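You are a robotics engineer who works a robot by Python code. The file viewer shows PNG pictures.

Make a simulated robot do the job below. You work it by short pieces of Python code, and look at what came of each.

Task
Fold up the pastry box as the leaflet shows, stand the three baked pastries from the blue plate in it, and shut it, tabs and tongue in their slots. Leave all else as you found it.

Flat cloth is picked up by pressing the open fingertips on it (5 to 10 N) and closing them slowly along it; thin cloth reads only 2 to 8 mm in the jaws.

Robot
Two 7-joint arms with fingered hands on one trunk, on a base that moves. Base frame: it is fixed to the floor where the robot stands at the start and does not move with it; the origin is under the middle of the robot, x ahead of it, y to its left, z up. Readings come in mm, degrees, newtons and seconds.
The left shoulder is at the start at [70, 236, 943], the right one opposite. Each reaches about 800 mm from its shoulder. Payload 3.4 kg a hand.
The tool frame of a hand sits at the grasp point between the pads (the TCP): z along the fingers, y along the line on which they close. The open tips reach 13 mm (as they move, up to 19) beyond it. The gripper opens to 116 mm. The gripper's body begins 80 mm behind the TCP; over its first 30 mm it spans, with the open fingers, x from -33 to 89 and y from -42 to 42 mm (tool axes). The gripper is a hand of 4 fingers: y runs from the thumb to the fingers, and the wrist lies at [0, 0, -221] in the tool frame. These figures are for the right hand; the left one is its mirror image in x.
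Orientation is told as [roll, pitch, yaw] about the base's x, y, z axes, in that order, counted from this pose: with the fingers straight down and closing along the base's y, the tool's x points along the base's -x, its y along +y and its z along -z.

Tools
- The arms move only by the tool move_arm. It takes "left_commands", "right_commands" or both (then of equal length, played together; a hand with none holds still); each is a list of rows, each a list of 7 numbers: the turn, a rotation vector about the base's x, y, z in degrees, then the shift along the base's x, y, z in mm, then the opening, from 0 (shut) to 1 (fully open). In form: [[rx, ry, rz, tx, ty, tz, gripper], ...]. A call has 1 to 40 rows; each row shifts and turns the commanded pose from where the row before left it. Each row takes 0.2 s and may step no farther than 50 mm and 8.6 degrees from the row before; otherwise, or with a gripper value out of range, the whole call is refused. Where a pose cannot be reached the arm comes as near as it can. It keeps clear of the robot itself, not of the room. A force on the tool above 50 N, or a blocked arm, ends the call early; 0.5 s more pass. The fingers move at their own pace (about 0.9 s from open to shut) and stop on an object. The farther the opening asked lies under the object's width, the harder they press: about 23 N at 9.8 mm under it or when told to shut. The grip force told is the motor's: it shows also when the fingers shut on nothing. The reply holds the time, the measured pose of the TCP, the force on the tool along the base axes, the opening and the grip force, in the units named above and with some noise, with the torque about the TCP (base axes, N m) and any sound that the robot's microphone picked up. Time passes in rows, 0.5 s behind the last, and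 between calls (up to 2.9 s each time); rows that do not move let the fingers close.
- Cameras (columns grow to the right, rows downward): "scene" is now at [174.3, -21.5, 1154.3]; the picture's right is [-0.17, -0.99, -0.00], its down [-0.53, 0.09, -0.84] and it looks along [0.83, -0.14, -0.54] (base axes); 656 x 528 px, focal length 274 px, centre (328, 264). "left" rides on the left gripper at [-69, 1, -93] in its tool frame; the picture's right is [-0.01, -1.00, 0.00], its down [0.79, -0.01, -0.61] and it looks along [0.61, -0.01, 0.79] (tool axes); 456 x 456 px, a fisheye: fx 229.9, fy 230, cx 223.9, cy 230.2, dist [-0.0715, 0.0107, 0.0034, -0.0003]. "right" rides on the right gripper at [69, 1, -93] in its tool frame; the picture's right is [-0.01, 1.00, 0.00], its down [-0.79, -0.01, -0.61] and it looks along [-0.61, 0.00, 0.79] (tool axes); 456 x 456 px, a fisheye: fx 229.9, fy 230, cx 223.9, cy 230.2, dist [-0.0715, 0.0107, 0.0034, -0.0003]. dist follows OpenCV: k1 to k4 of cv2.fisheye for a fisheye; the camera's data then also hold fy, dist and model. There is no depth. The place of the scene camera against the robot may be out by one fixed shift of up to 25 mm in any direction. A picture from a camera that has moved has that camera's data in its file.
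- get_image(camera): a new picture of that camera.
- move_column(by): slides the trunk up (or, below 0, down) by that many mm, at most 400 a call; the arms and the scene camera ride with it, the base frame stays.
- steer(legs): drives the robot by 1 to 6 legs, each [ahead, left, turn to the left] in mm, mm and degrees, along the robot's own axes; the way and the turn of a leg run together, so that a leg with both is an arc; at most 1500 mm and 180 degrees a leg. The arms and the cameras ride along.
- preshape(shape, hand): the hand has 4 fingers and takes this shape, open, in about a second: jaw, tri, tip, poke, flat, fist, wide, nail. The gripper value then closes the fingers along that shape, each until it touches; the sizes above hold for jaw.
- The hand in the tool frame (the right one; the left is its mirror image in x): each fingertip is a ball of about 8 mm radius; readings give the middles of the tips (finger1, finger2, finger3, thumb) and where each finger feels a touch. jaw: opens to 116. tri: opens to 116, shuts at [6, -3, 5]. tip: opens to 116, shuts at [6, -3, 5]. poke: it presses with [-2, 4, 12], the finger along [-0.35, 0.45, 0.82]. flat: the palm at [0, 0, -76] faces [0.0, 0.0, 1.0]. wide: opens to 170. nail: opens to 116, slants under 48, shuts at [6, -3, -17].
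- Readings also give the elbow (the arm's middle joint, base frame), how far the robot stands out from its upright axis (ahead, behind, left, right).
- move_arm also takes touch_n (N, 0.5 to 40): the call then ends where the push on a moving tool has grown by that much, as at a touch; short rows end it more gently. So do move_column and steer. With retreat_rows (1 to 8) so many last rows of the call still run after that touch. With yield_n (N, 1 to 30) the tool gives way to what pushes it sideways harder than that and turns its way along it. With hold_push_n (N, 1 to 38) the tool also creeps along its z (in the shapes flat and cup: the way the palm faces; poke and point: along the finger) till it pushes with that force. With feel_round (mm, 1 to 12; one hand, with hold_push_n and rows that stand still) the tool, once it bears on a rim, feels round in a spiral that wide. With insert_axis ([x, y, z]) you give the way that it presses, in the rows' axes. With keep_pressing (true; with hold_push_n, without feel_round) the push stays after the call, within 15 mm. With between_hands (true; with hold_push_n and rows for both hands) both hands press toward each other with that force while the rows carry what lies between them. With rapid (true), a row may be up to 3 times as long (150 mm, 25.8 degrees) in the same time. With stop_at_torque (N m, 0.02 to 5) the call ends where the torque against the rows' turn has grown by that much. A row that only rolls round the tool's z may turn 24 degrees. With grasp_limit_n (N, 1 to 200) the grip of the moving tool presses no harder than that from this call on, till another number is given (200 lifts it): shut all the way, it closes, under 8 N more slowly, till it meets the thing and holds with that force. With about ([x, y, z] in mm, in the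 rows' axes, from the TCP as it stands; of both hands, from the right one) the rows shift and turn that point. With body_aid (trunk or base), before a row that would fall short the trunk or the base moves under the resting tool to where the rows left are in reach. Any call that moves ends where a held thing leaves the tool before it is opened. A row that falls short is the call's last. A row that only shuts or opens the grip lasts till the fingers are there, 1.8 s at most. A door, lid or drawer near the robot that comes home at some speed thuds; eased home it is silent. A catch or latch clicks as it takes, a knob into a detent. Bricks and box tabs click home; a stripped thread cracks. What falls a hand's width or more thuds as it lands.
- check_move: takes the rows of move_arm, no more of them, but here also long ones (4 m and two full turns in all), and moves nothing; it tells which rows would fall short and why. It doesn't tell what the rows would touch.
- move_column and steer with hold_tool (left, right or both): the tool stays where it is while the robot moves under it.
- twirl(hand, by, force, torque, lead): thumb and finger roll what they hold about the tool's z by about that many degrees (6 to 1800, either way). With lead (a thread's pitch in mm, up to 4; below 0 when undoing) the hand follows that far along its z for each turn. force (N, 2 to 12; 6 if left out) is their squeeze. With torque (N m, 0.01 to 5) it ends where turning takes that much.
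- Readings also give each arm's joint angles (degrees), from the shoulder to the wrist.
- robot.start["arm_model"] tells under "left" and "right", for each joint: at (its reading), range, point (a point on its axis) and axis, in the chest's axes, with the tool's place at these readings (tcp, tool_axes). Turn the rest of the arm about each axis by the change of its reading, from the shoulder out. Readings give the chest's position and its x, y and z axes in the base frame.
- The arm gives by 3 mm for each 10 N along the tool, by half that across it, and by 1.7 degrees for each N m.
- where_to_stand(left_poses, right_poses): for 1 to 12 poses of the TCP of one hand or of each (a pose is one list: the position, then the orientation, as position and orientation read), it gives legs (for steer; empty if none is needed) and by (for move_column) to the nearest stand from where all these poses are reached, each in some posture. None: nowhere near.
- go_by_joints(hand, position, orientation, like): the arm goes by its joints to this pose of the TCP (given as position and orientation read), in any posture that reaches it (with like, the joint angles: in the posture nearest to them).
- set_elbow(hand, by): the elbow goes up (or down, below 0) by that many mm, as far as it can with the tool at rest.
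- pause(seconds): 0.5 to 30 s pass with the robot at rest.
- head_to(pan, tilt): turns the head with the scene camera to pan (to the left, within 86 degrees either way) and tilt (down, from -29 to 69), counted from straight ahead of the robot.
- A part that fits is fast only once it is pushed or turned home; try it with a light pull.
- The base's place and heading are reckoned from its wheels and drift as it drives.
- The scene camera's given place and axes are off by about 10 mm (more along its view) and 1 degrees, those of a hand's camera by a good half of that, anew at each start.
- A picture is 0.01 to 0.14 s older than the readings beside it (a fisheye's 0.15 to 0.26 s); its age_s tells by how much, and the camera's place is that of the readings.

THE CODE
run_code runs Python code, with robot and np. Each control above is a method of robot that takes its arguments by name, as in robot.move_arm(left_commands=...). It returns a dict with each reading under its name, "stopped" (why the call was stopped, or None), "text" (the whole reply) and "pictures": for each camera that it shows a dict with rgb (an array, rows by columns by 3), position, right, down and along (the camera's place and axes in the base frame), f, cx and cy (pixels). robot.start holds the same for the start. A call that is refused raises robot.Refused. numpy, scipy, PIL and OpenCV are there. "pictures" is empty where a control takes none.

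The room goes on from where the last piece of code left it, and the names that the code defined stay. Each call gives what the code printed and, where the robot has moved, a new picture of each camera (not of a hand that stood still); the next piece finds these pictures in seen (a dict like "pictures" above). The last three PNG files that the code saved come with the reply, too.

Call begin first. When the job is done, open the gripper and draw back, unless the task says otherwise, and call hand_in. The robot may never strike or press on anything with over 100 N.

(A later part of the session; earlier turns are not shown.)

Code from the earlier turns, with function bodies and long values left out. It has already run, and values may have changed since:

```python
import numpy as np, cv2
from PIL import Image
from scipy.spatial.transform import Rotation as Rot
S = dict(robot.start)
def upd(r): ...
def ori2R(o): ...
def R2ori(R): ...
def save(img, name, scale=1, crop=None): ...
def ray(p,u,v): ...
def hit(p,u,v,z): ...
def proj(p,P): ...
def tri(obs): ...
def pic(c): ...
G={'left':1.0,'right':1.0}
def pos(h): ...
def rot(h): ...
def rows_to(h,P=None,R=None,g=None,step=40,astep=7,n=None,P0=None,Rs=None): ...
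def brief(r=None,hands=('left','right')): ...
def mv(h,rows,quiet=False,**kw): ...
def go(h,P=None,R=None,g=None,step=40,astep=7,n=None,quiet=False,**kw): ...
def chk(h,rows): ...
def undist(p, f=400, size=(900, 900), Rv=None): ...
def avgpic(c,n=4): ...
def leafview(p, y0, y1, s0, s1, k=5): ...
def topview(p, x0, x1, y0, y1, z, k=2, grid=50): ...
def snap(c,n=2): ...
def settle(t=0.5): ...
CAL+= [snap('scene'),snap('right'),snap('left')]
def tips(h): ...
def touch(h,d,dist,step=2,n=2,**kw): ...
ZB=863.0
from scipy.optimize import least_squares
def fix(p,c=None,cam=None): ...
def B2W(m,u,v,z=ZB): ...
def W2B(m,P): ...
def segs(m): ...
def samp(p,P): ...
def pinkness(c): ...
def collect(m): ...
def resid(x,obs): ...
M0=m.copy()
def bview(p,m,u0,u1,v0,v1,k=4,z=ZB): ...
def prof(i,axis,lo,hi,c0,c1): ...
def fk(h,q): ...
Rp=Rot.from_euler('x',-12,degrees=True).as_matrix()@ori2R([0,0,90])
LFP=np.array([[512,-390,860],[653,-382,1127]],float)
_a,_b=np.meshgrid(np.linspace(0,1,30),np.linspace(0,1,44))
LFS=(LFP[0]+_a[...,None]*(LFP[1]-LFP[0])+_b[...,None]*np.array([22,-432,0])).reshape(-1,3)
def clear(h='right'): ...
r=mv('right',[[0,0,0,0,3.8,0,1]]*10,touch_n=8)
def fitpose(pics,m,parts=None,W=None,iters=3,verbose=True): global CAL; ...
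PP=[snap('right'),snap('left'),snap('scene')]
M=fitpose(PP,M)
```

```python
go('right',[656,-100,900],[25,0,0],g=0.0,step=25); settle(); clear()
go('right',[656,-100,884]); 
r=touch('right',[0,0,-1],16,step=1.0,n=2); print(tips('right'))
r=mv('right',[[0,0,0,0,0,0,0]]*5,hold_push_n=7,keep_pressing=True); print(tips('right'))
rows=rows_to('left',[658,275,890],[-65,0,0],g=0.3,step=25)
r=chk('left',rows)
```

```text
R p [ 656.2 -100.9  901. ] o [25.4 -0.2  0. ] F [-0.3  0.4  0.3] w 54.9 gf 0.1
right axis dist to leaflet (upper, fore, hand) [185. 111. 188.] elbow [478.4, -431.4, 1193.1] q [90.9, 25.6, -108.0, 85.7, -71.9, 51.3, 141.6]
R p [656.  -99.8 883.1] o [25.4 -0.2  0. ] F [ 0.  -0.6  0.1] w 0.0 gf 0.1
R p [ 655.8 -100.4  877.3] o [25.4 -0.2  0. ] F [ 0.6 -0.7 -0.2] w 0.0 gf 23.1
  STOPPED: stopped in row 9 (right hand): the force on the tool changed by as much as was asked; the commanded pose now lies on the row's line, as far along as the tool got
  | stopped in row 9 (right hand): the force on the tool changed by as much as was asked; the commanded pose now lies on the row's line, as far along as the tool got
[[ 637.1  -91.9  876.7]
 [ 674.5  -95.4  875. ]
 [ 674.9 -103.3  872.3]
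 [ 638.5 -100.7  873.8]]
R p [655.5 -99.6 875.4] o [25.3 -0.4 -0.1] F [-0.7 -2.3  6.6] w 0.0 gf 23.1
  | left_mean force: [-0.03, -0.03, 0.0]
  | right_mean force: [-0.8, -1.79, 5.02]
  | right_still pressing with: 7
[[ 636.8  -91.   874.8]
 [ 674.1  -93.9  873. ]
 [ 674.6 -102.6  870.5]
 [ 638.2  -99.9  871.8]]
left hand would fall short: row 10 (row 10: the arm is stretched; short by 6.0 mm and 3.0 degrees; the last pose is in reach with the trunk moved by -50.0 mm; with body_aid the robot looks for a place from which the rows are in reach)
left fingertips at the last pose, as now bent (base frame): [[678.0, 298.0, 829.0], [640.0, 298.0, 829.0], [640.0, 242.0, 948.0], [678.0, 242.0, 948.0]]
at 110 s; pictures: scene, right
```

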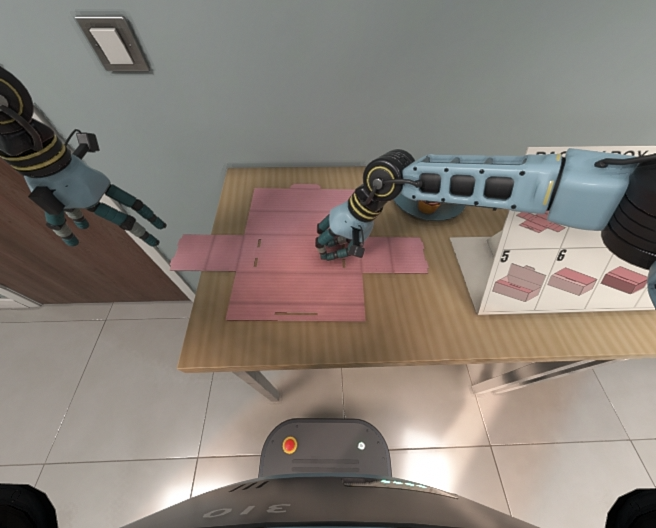

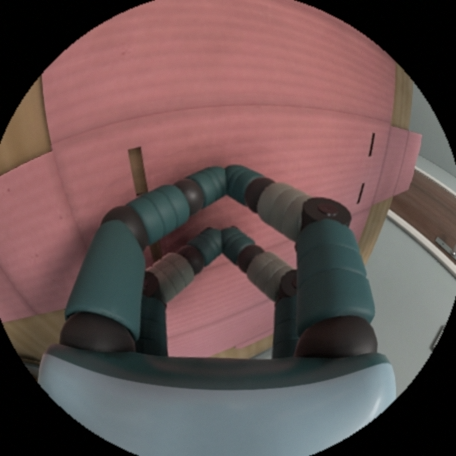

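```python
go('right',pos('right')+[0,-5,45],g=0.8,step=15)
r=upd(robot.steer(legs=[[10,85,0]],hold_tool='right')); brief(r); print(S['robot x, y, heading']); clear()
go('left',[640,200,960],[-20,-10,0],g=1,step=25); settle()
PP=[snap('right'),snap('left'),snap('scene')]
for p in PP: fitpose([p],M)
M=fitpose(PP,M)
rows=rows_to('left',[658,275,890],[-65,0,0],g=0.3,step=25)
r=chk('left',rows)
```

```text
R p [ 656.5 -103.6  918.4] o [25.2 -0.2  0. ] F [-0.1  0.3  0.1] w 93.9 gf 0.1
L p [610.2 344.6 999.8] o [-0.3  0.   0.1] F [ 0.4 -0.9  0.6] w 115.8 gf 0.2
R p [ 655.5 -104.6  919.4] o [25.2 -0.2 -0.1] F [-0.2 -0.6 -0.2] w 92.9 gf 0.1
[163.0, -15.4, -0.5]
right axis dist to leaflet (upper, fore, hand) [214. 129. 184.] elbow [450.7, -417.4, 1202.3] q [93.2, 42.2, -107.5, 95.9, -71.1, 55.0, 135.0]
L p [641.1 201.6 958.8] o [-19.8 -10.   -0.2] F [ 0.   0.1 -0.6] w 115.8 gf 0.1
pose [654.9 -39.9  -0.2] n 54 med 0.22
pose [654.7 -40.6  -0.3] n 72 med 0.18
pose [655.1 -38.5  -0.3] n 88 med 0.09
pose [654.9 -39.9  -0.3] n 210 med 0.21
every row is in reach
left fingertips at the last pose, as now bent (base frame): [[676.0, 296.0, 829.0], [638.0, 296.0, 829.0], [639.0, 241.0, 949.0], [677.0, 241.0, 949.0]]
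at 116 s; pictures: scene, right, left
```

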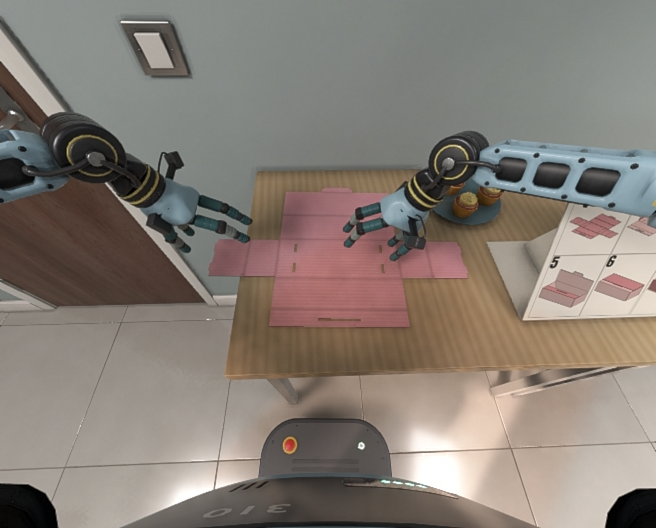

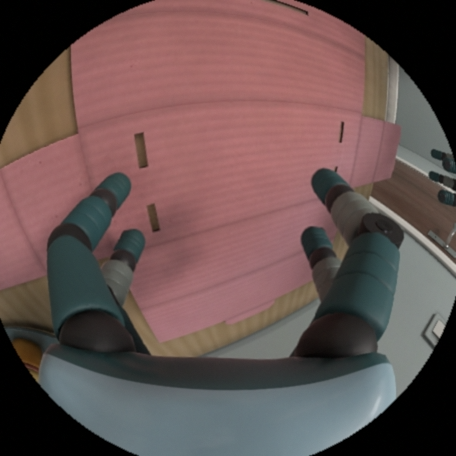

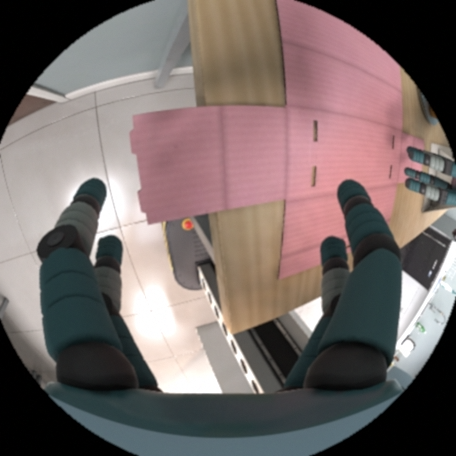

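```python
def path_rows(h,poses,P0=None,Rs=None):
    p0=pos(h) if P0 is None else np.array(P0,float); r0=rot(h) if Rs is None else Rs; rows=[]
    for P,R,g in poses:
        if np.shape(R)==(3,): R=ori2R(R)
        rows+=rows_to(h,P,R,g,step=45,astep=8,P0=p0,Rs=r0); p0=np.array(P,float); r0=R
    return rows
def gof(h,P,R=None,g=None,tol=0.8,**kw):
    r=go(h,P,R,g,quiet=True,**kw)
    if not r['stopped']:
        settle()
        if np.linalg.norm(pos(h)-P)>tol and 'out of reach' not in r['text']:
            r=go(h,P,R,g,n=1,quiet=True); settle()
    brief(r,[h]); return r
gof('right',[655,-100,884],[25,0,0],g=0.12,step=15)
r=touch('right',[0,0,-1],16,step=1.0,n=2.5)
r=mv('right',[[0,0,0,0,0,0,G['right']]]*5,hold_push_n=7,keep_pressing=True); print(tips('right'))
go('left',[656,280,900],[-65,0,0],g=0.25,step=25)
gof('left',[656,270,864],[-65,0,0])
gof('left',[656,206,864],[-65,0,0],step=12); print(tips('left'))
```

```text
R p [655.4 -99.8 882.4] o [25.2 -0.1  0. ] F [-1.   0.1 -0.5] w 15.7 gf 0.0
R p [655.5 -99.5 883.1] o [25.1 -0.1  0. ] F [0.4 0.3 0.4] w 13.8 gf 0.1
  STOPPED: stopped in row 4 (right hand): the force on the tool changed by as much as was asked; the commanded pose now lies on the row's line, as far along as the tool got
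  | stopped in row 4 (right hand): the force on the tool changed by as much as was asked; the commanded pose now lies on the row's line, as far along as the tool got
R p [655.7 -97.4 882.3] o [25.  -0.1 -0.1] F [-0.1 -2.2  8.4] w 11.5 gf 0.0
  | left_mean force: [-0.14, -0.32, 0.0]
  | right_mean force: [0.02, -2.11, 5.71]
  | right_still pressing with: 7
  | right_touch: [-, -, [-17.8, -16.2, 14.1], [19.4, -15.2, 14.0]]
[[ 636.7  -81.5  883.6]
 [ 674.5  -81.6  883.8]
 [ 674.7 -110.4  872.8]
 [ 637.7 -108.   871.1]]
L p [653.8 278.9 901.1] o [-64.9  -0.1   0.1] F [ 0.3  0.1 -0.2] w 28.3 gf 0.0
  | right_still pressing with: 7
  | right_touch: [-, -, [-18.0, -16.8, 14.1], [16.7, -17.2, 13.1]]
L p [656.1 270.8 864.5] o [-65.1   0.    0. ] F [ 0.4  0.5 -0.2] w 28.5 gf 0.2
  | right_still pressing with: 7
  | right_touch: [-, -, [-18.8, -15.4, 13.9], [16.8, -17.1, 13.8]]
L p [657.1 205.5 862.3] o [-64.8   0.1   0. ] F [ 0.5  0.  -0.4] w 28.5 gf 0.1
  | right_still pressing with: 7
  | right_touch: [-, -, [-17.5, -16.0, 13.6], [19.6, -15.9, 14.6]]
[[676.5 210.7 838.7]
 [638.1 211.3 839.4]
 [638.3 191.  880.8]
 [676.1 191.5 879.1]]
at 131 s; pictures: scene, right, left
```

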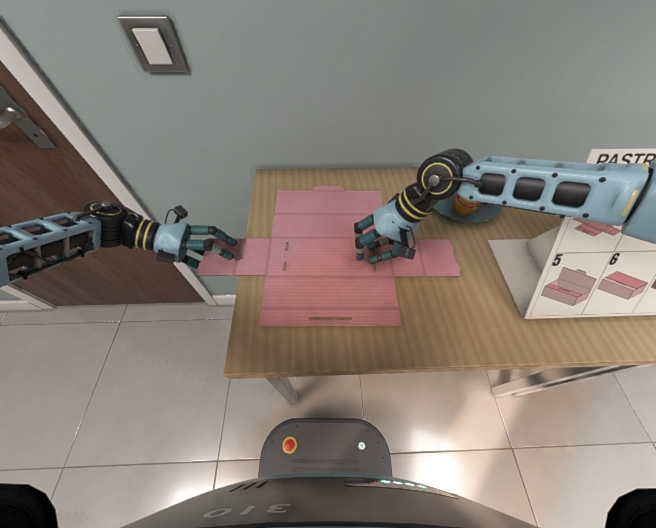

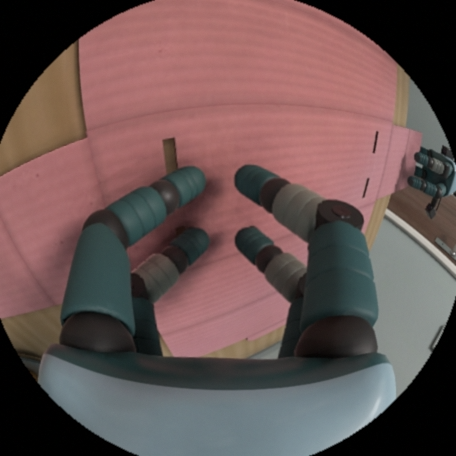

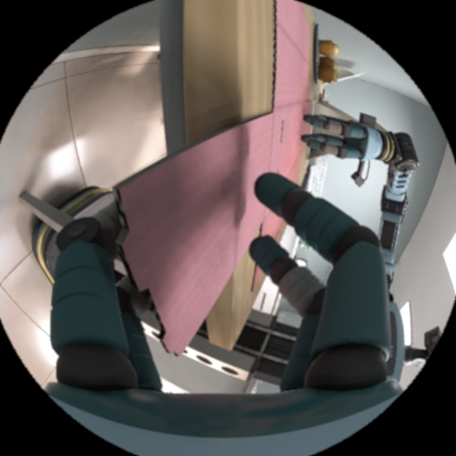

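```python
PP=[snap('right'),snap('scene')]
M[1]+=19
for p in PP: fitpose([p],M)
M=fitpose(PP,M)
Rx=lambda a: Rot.from_euler('x',a,degrees=True).as_matrix()
Ry=lambda a: Rot.from_euler('y',a,degrees=True).as_matrix()
Rz=lambda a: Rot.from_euler('z',a,degrees=True).as_matrix()
def wire(m,aL=0,bL=0,aR=0,bR=0,aF=0,bF=0,aB=0,bB=0,cB=0,z=ZB):
    # outlines of the panels' inner faces; returns dict of world polygons
    def W(u,v,h): 
        P=B2W(m,np.array(u,float),np.array(v,float),z); P[...,2]+=h; return P
    def chain(l0,ls,angs):
        pts=[(l0,0.)]; a=0
        for l,b in zip(ls,angs):
            a+=np.radians(b); pts.append((pts[-1][0]+l*np.cos(a),pts[-1][1]+l*np.sin(a)))
        return pts
    out={'floor':W([-51.5,51.5,51.5,-51.5],[-134,-134,134,134],np.zeros(4))}
    for nm,s,a,b in [('L',1,aL,bL),('R',-1,aR,bR)]:
        c=chain(134,[67,73.5,3.3],[a,b,0])
        for i in range(2): out[nm+str(i)]=W([-48.6,48.6,48.6,-48.6],s*np.array([c[i][0],c[i][0],c[i+1][0],c[i+1][0]]),np.array([c[i][1],c[i][1],c[i+1][1],c[i+1][1]]))
        for su in (1,-1):
            out[nm+'s%d'%su]=W(su*np.array([14.5,37.5,37.5,14.5]),s*np.array([92.4,92.4,98.2,98.2]),np.zeros(4))
            out[nm+'t%d'%su]=W(su*np.array([16.5,35.5,35.5,16.5]),s*np.array([c[2][0],c[2][0],c[3][0],c[3][0]]),np.array([c[2][1],c[2][1],c[3][1],c[3][1]]))
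    def quad(s,c0,c1,w): return W(s*np.array([c0[0],c0[0],c1[0],c1[0]]),[-w,w,w,-w],np.array([c0[1],c0[1],c1[1],c1[1]]))
    c=chain(51.5,[70.5,19.7,4.7,11.6],[aF,bF,0,0])
    out['F0']=quad(-1,c[0],c[1],134); out['F1']=quad(-1,c[1],c[4],134); out['Fs']=quad(-1,c[2],c[3],41)
    c=chain(51.5,[73,81,19.5],[aB,bB,cB])
    out['B0']=quad(1,c[0],c[1],134); out['B1']=quad(1,c[1],c[2],134); out['B2']=quad(1,c[2],c[3],40)
    return out
def draw(p,w,name,scale=2,crop=None,keys=None,col=(0,255,0)):
    p=fix(p); im=cv2.resize(p['rgb'],None,fx=scale,fy=scale,interpolation=cv2.INTER_CUBIC)
    for k,P in (w or {}).items():
        if keys and not any(k.startswith(x) for x in keys): continue
        Q=np.concatenate([np.linspace(P[i],P[(i+1)%len(P)],20) for i in range(len(P))])
        uv=(proj(p,Q)+0.5)*scale-0.5
        cv2.polylines(im,[np.round(uv*16).astype(np.int32)],True,col,1,cv2.LINE_AA,4)
    if crop: x0,y0,x1,y1=[int(c*scale) for c in crop]; im=im[y0:y1,x0:x1]
    Image.fromarray(im).save(name)
pl=snap('left'); draw(pl,wire(M),'a.png',2)
```

```text
pose [652.7 -20.7   0.2] n 33 med 0.2
pose [654.1 -19.3   0.2] n 87 med 0.06
pose [653.1 -20.1   0.2] n 121 med 0.24
at 131 s; pictures: a.png
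```

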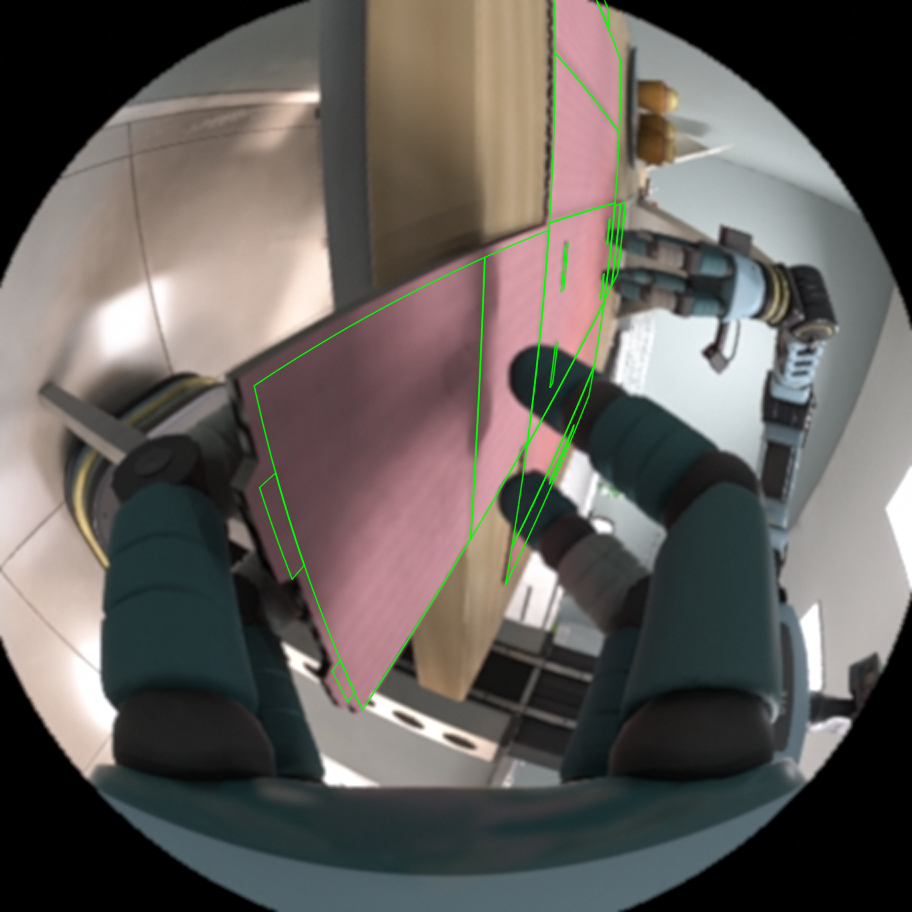

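```python
def endpt(m,s,a,b,d,z=ZB-1.5,u=0):
    a=np.radians(a); f=a+np.radians(b)
    v=134+67*np.cos(a)+d*np.cos(f); h=67*np.sin(a)+d*np.sin(f)
    P=B2W(m,u,s*v,z); P[2]+=h; return P
def toolpose(Ptip,o,off=5):
    R=ori2R(o) if np.shape(o)==(3,) else o
    return Ptip-R[:,2]*off, R
P,R=toolpose(endpt(M,1,0,0,42),[-65,0,0]); gof('left',P,R,step=10); mv('left',[[0,0,0,0,0,0,0.09]]*2)
poses=[(*toolpose(endpt(M,1,a,0,42),[-65+a*0.75,0,0]),0.09) for a in np.arange(5,51,5)]
rows=path_rows('left',poses); r=chk('left',rows)
mv('left',rows); r=settle(1); brief(r,['left']); print(S['left_ft_torque'])
draw(snap('left'),wire(M,50,0),'a.png',2,keys=['L','floor']); draw(snap('scene'),wire(M,50,0),'b.png',4,crop=(170,150,480,350))
```

```text
L p [651.7 228.5 864.3] o [-65.1   0.2   0. ] F [ 0.2 -0.9  0.5] w 28.5 gf 0.0
  | right_still pressing with: 7
  | right_touch: [-, -, [-17.8, -15.3, 14.8], [21.0, -15.4, 14.8]]
L p [651.8 228.  861.2] o [-65.1   0.2   0. ] F [ 0.5 -0.9  0.4] w 10.5 gf 0.0
  | left_mean force: [-0.06, 0.24, 0.24]
  | right_mean force: [0.3, -1.48, 7.08]
  | right_still pressing with: 7
  | right_touch: [-, -, [-18.3, -16.4, 13.7], [17.5, -15.9, 14.3]]
every row is in reach
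left fingertips at the last pose, as now bent (base frame): [[672.0, 194.0, 941.0], [634.0, 194.0, 941.0], [634.0, 170.0, 954.0], [672.0, 171.0, 952.0]]
L p [652.1 184.2 949.4] o [-27.2  -0.3  -0.1] F [ 0.2  0.9 -1.1] w 9.7 gf 0.1
  | left_touch: [[-18.9, 6.1, 2.6], [18.9, 5.1, 2.6], -, -]
  | right_still pressing with: 7
  | right_touch: [-, -, [-18.0, -16.6, 14.3], [19.2, -15.8, 13.8]]
L p [652.1 184.1 949.5] o [-27.4  -0.2  -0.1] F [ 0.5  0.5 -1.5] w 9.9 gf 0.0
  | left_mean force: [0.2, 0.85, -0.87]
  | left_touch: [[-18.4, 5.5, 3.2], [19.0, 6.1, 3.2], -, -]
  | right_mean force: [-0.83, -0.61, 6.66]
  | right_still pressing with: 7
  | right_touch: [-, -, [-18.0, -16.3, 13.7], [19.0, -16.2, 13.6]]
[-0.01, -0.02, -0.02]
at 139 s; pictures: scene, left, a.png, b.png
```

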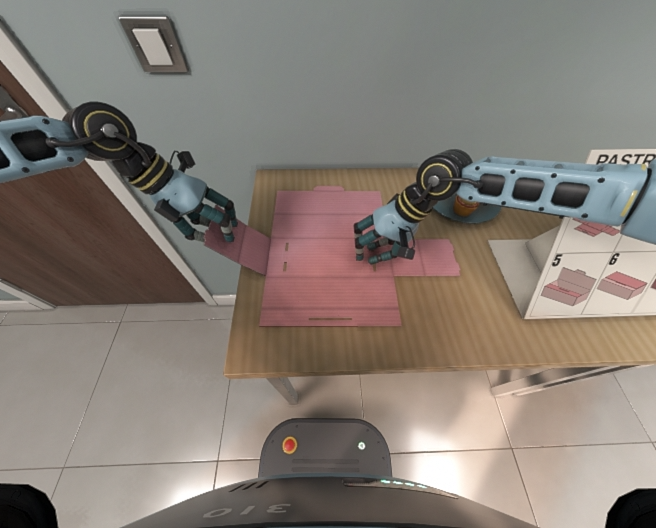

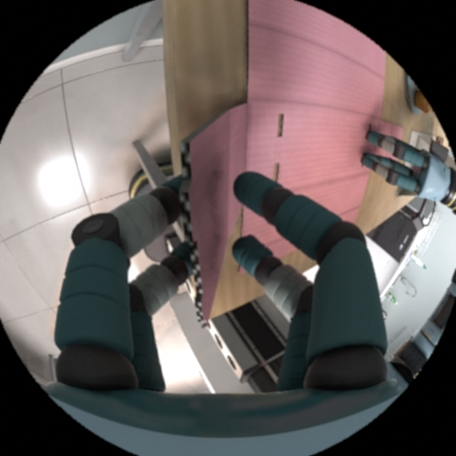

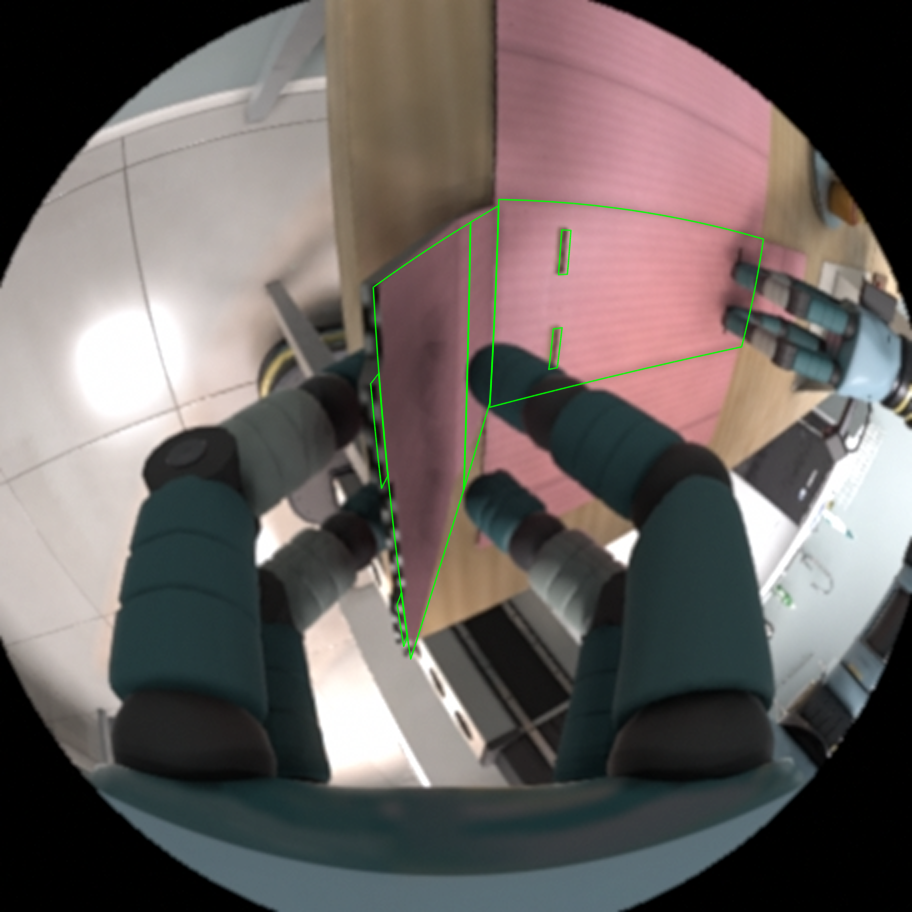

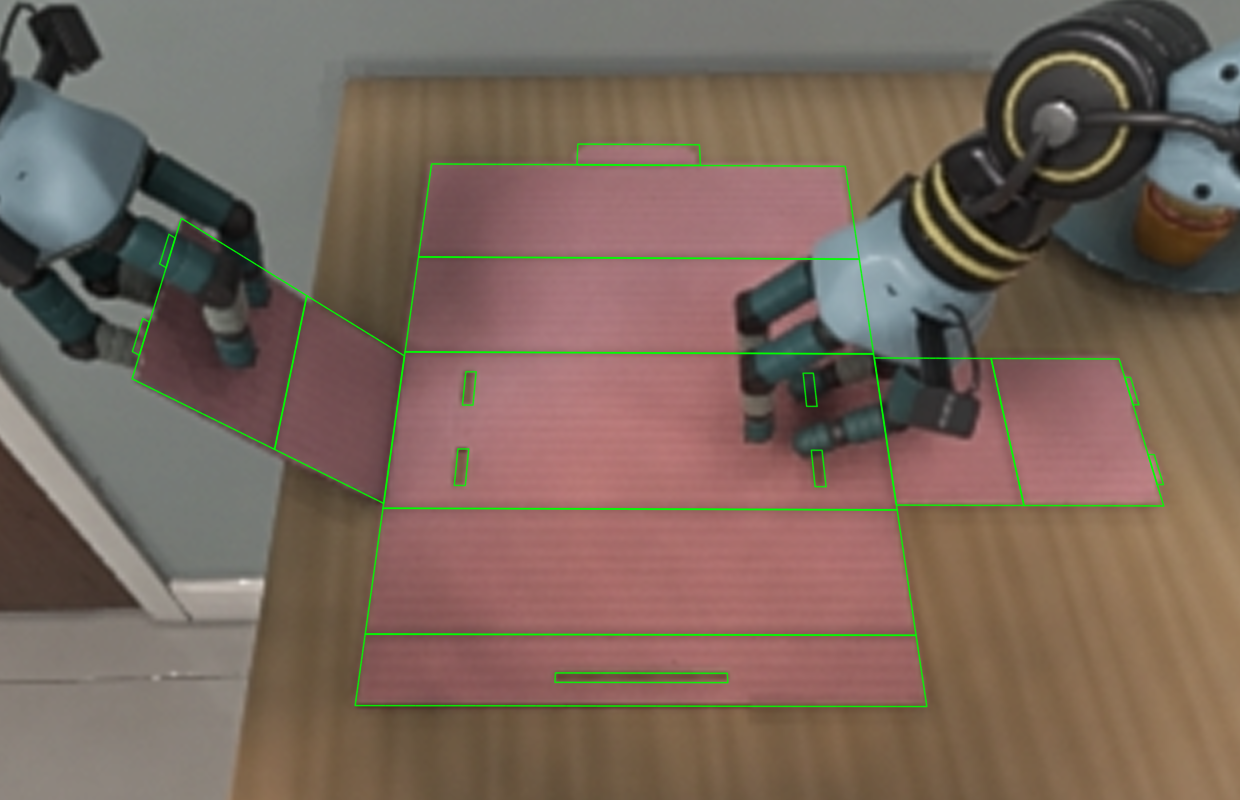

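```python
poses=[(*toolpose(endpt(M,1,a,0,42),[-65+a*0.75,0,0]),0.09) for a in np.arange(55,101,5)]
mv('left',path_rows('left',poses)); r=settle(1.5); brief(r,['left'])
mv('left',[[0,0,0,0,0,0,g] for g in (0.2,0.3,0.4,0.5,0.6,0.7,0.8)]); r=settle(1.5); brief(r,['left'])
draw(snap('left'),wire(M,90,0),'a.png',2,keys=['L','floor']); draw(snap('right'),wire(M,90,0),'b.png',2,keys=['L','floor'])
```

```text
L p [651.   92.5 975.5] o [10.  -0.2  0. ] F [-0.4  1.   0.5] w 10.3 gf 0.0
  | left_touch: [[-18.8, 6.5, 5.7], -, -, -]
  | right_still pressing with: 7
  | right_touch: [-, -, [-18.7, -16.1, 13.9], [19.8, -16.2, 14.6]]
L p [651.2  92.7 975.4] o [10.  -0.2  0. ] F [-0.5  0.2  0.6] w 10.5 gf 0.0
  | left_mean force: [-0.35, 0.66, 0.54]
  | left_touch: [[-19.1, 5.9, 5.2], -, -, -]
  | right_mean force: [-0.58, 0.18, 8.02]
  | right_still pressing with: 7
  | right_touch: [-, -, [-17.6, -16.1, 14.0], [19.7, -16.7, 14.0]]
L p [651.4  92.4 975.2] o [10.  -0.2 -0.1] F [ 0.8 -0.2 -0.1] w 94.4 gf 0.0
  | left_mean force: [-0.01, 0.3, -0.04]
  | right_mean force: [-0.28, -0.65, 8.21]
  | right_still pressing with: 7
  | right_touch: [-, -, [-17.0, -17.4, 14.2], [20.3, -17.3, 14.0]]
L p [651.6  94.1 975.4] o [10.  -0.2 -0.1] F [-0.6  0.4  0.3] w 94.4 gf 0.1
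  | left_mean force: [-0.05, 0.22, 0.12]
  | right_mean force: [1.25, -1.66, 6.99]
  | right_still pressing with: 7
  | right_touch: [-, -, [-17.2, -16.6, 13.8], [19.4, -16.1, 13.0]]
at 149 s; pictures: scene, left, a.png, b.png
```

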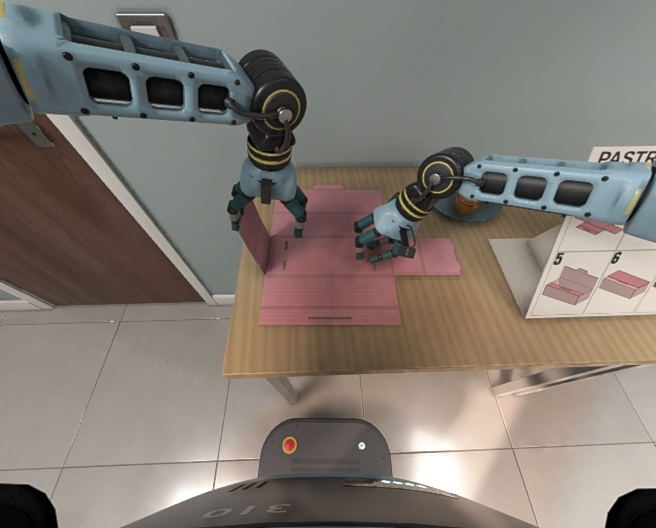

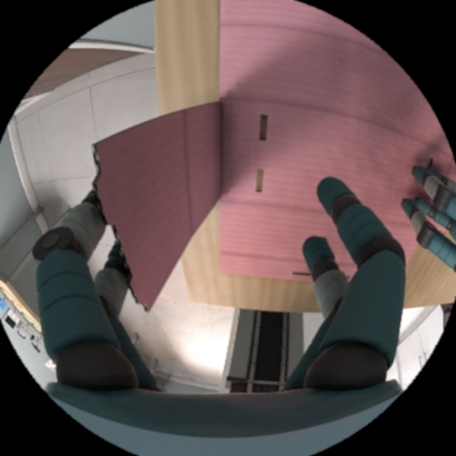

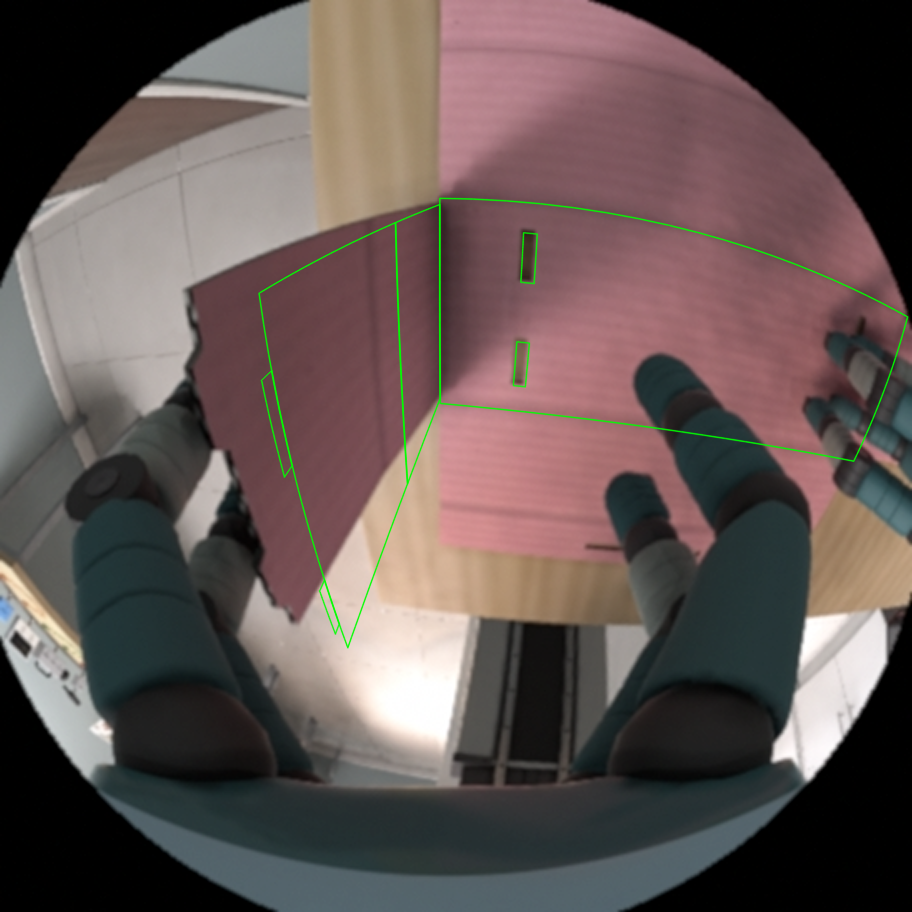

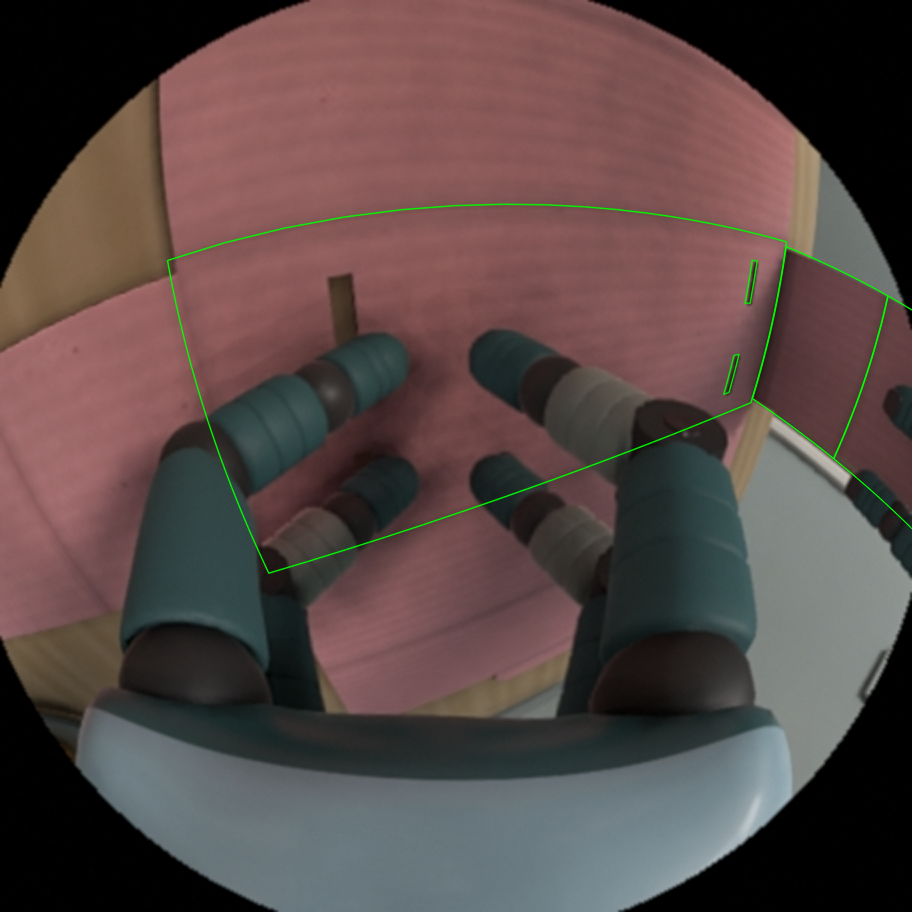

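```python
def end_angles(p,uv,m,s,u=48.6,d=73.5):
    # from the picture point of the flap's corner on plane u: v,h
    p=fix(p); dd=ray(p,*uv); a=np.radians(m[2]); n=np.array([np.cos(a),np.sin(a),0]); P0_=B2W(m,u,0)
    P=p['position']+dd*((P0_-p['position'])@n)/(dd@n); _,v=W2B(m,P); return s*v-134,P[2]-ZB
pl=snap('left'); v,h=end_angles(pl,(95,145),M,1); print(v,h,np.degrees(np.arctan2(h,v)),np.hypot(v,h))
mv('left',[[0,0,0,0,5,0,1]]*4); settle(2)
pl=snap('left'); draw(pl,wire(M,78,0),'a.png',2,keys=['L','floor'])
```

```text
19.482557442970972 134.47647532742883 81.75651134373703 135.88043443044785
L p [653.1 114.7 973.7] o [10.  -0.2 -0.1] F [ 0.3  0.2 -0.2] w 116.1 gf 0.1
  | right_still pressing with: 7
  | right_touch: [-, -, [-18.0, -15.8, 14.7], [19.2, -16.2, 14.1]]
at 152 s; pictures: scene, left, a.png
```

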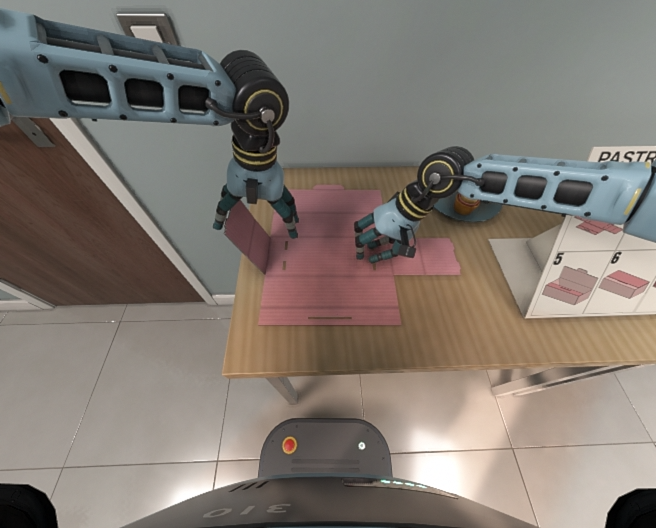

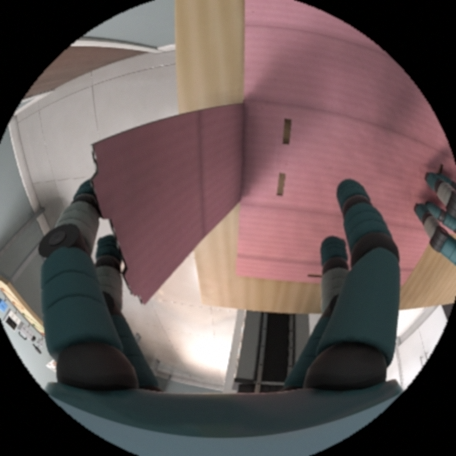

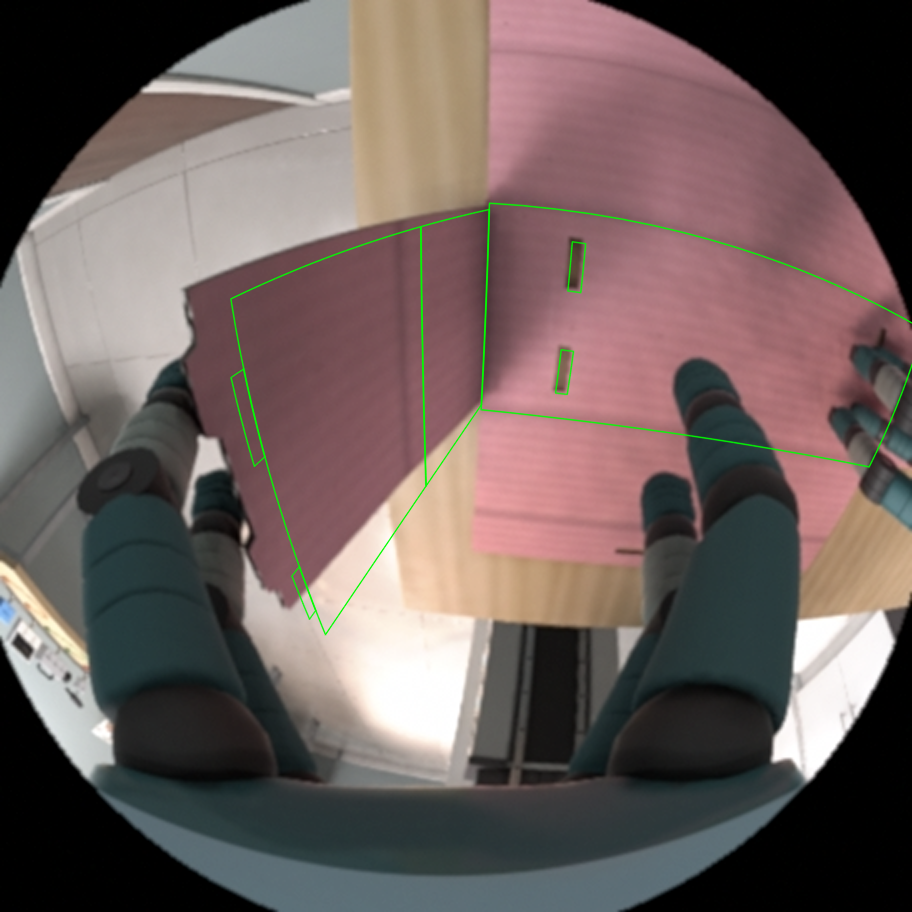

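```python
pl=snap('left'); v,h=end_angles(pl,(94,144),M,1); print(v,h,np.degrees(np.arctan2(h,v)),np.hypot(v,h))
mv('left',[[-3,0,0,0,5,0,1]]*7); settle(2)
pl=snap('left'); draw(pl,wire(M,65,0),'a.png',2,keys=['L','floor'])
```

```text
48.004840563133484 127.17020114999684 69.31923167486465 135.9291167411255
L p [653.2 151.7 974.3] o [-10.7   0.   -0.2] F [ 0.   0.6 -0.5] w 116.1 gf 0.0
  | right_still pressing with: 7
  | right_touch: [-, -, [-17.9, -15.6, 13.8], [18.2, -16.4, 12.3]]
at 156 s; pictures: scene, left, a.png
```

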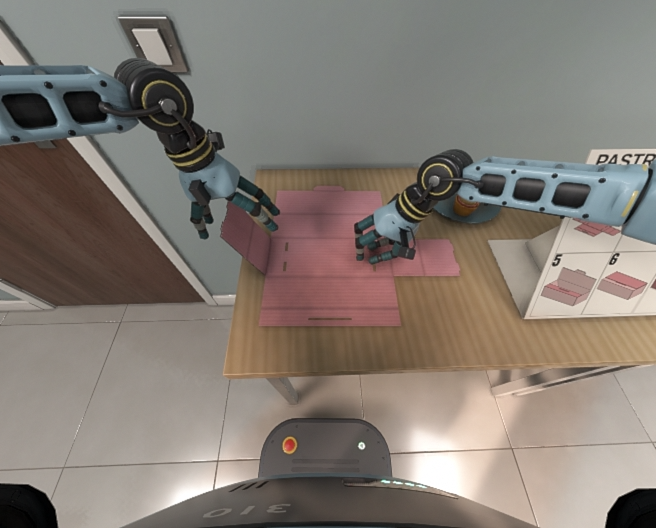

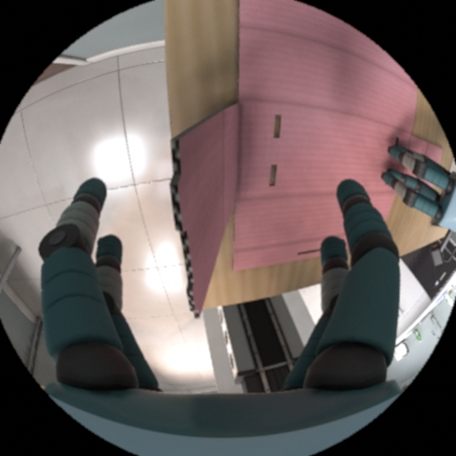

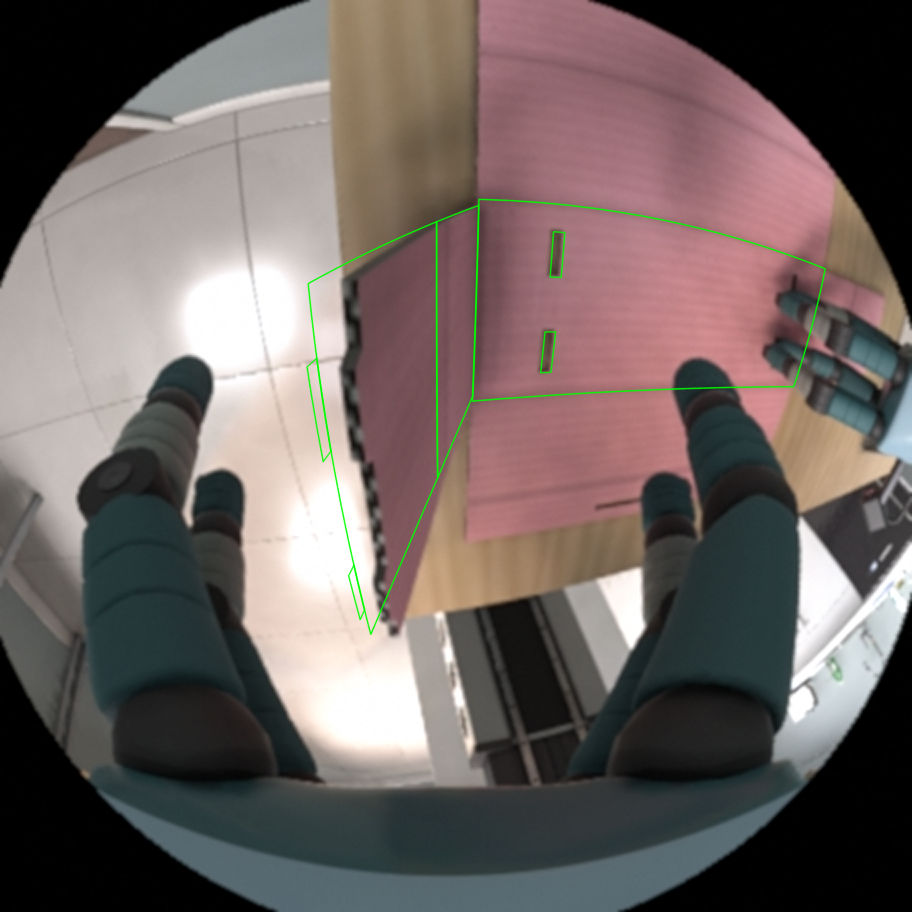

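```python
pl=snap('left'); v,h=end_angles(pl,(179,140),M,1); print(v,h,np.degrees(np.arctan2(h,v)),np.hypot(v,h))
P,R=toolpose(endpt(M,1,69,0,42),[-15,0,0]); gof('left',P,R,step=10); mv('left',[[0,0,0,0,0,0,g] for g in (0.8,0.6,0.4,0.2,0.09,0.09)])
poses=[(*toolpose(endpt(M,1,a,0,42),[-15+(a-69)*0.7,0,0]),0.09) for a in np.arange(73,122,4)]
rows=path_rows('left',poses); r=chk('left',rows)
if 'short' not in r['text']:
    mv('left',rows); r=settle(1.5); brief(r,['left']); print(S['left_joint angles'],S['left_elbow'])
    draw(snap('left'),wire(M,124,0),'a.png',2,keys=['L','floor'])
```

```text
51.3998618771158 129.5889423735914 68.364855912729 139.41032883718688
L p [653.6 154.3 968.9] o [-15.    0.   -0.2] F [-0.9 -0.1  0.2] w 116.1 gf 0.0
  | right_still pressing with: 7
  | right_touch: [-, -, [-18.0, -15.9, 13.5], [19.7, -16.5, 14.9]]
L p [653.6 154.2 968.9] o [-15.    0.   -0.2] F [ 0.2 -0.4  0. ] w 9.3 gf 0.2
  | left_mean force: [-0.09, 0.12, 0.08]
  | right_mean force: [-0.38, -0.8, 6.91]
  | right_still pressing with: 7
  | right_touch: [-, -, [-18.3, -16.4, 13.9], [18.9, -15.9, 13.8]]
every row is in reach
left fingertips at the last pose, as now bent (base frame): [[672.0, 70.0, 959.0], [634.0, 70.0, 959.0], [634.0, 46.0, 950.0], [672.0, 46.0, 950.0]]
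L p [653.4  56.9 958.6] o [21.3 -0.2  0.6] F [0.7 0.3 0.1] w 10.3 gf 0.1
  | left_touch: [-, [18.9, 5.5, 5.5], -, -]
  | right_still pressing with: 7
  | right_touch: [-, -, [-18.4, -16.4, 13.9], [18.6, -15.3, 13.6]]
L p [653.5  56.8 958.6] o [21.2 -0.3  0.4] F [ 0.2 -0.1 -0.2] w 10.4 gf 0.0
  | left_mean force: [0.27, 0.65, 0.13]
  | left_touch: [-, [18.3, 5.2, 5.6], -, -]
  | right_mean force: [-0.34, -0.74, 7.4]
  | right_still pressing with: 7
  | right_touch: [-, -, [-17.5, -16.0, 13.9], [18.8, -16.2, 14.1]]
[109.6, 5.1, -121.3, 79.1, -72.6, 86.1, -23.8] [499.1, 219.9, 1273.2]
at 168 s; pictures: scene, left, a.png
```

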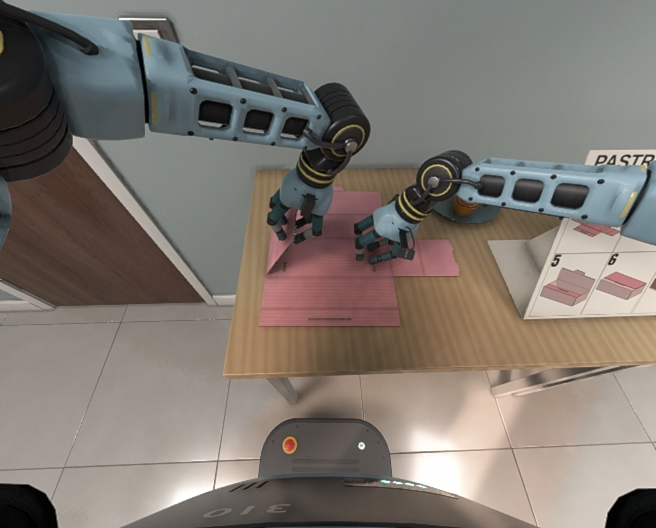

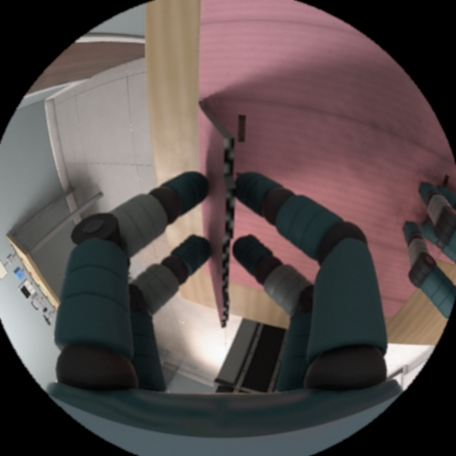

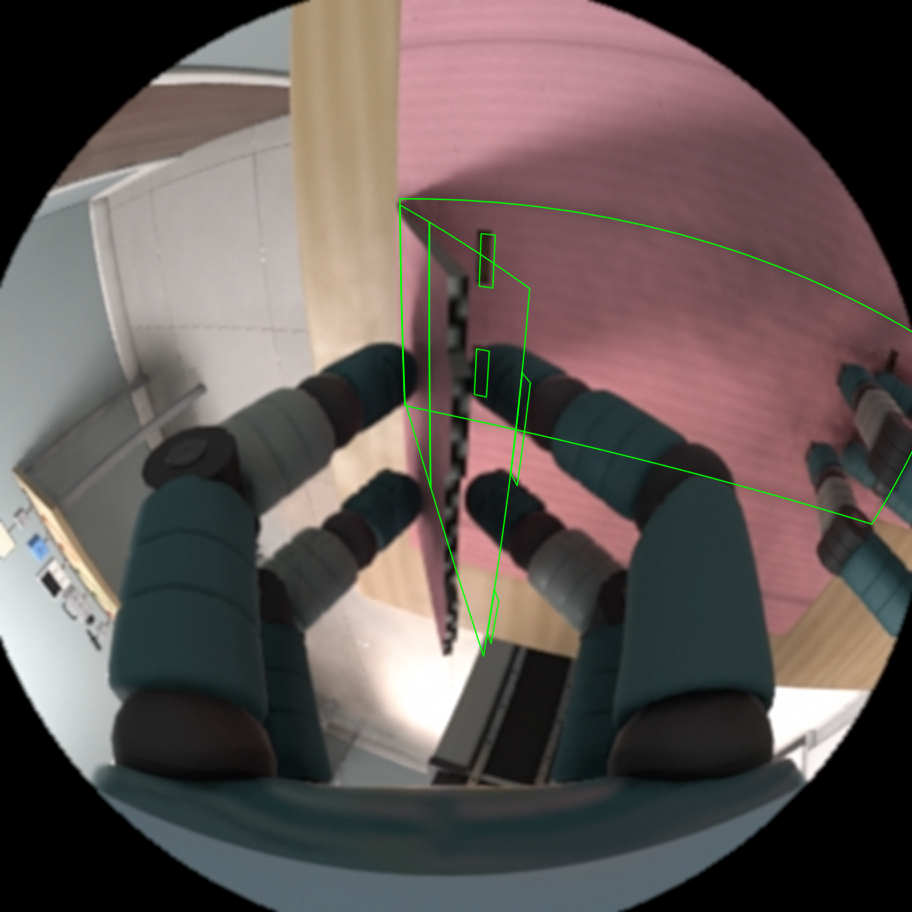

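```python
pl=snap('left'); v,h=end_angles(pl,(234,139),M,1); print(v,h,np.degrees(np.arctan2(h,v)),np.hypot(v,h))
poses=[(*toolpose(endpt(M,1,a,0,42),[-15+(a-69)*0.7,0,0]),g) for a,g in zip(np.linspace(117,88,8),np.linspace(0.09,0.4,8))]
mv('left',path_rows('left',poses)); r=settle(2); brief(r,['left'])
pl=snap('left'); draw(pl,wire(M,88,0),'a.png',2,keys=['L','floor'])
```

```text
-69.63244961024172 115.88911002921918 120.99972654820243 135.19971842458594
L p [650.9 118.2 975.7] o [-1.7 -0.4 -0.4] F [ 0.7 -0.8 -1. ] w 45.4 gf 0.1
  | right_still pressing with: 7
  | right_touch: [-, -, [-18.1, -17.3, 13.8], [18.8, -17.5, 13.5]]
L p [650.9 118.1 975.6] o [-1.6 -0.3 -0.4] F [0.6 0.6 0.2] w 45.5 gf 0.1
  | left_mean force: [0.03, 0.29, 0.12]
  | right_mean force: [-0.05, -1.46, 7.0]
  | right_still pressing with: 7
  | right_touch: [-, -, [-18.4, -15.7, 14.1], [20.2, -16.6, 14.5]]
at 172 s; pictures: scene, left, a.png
```

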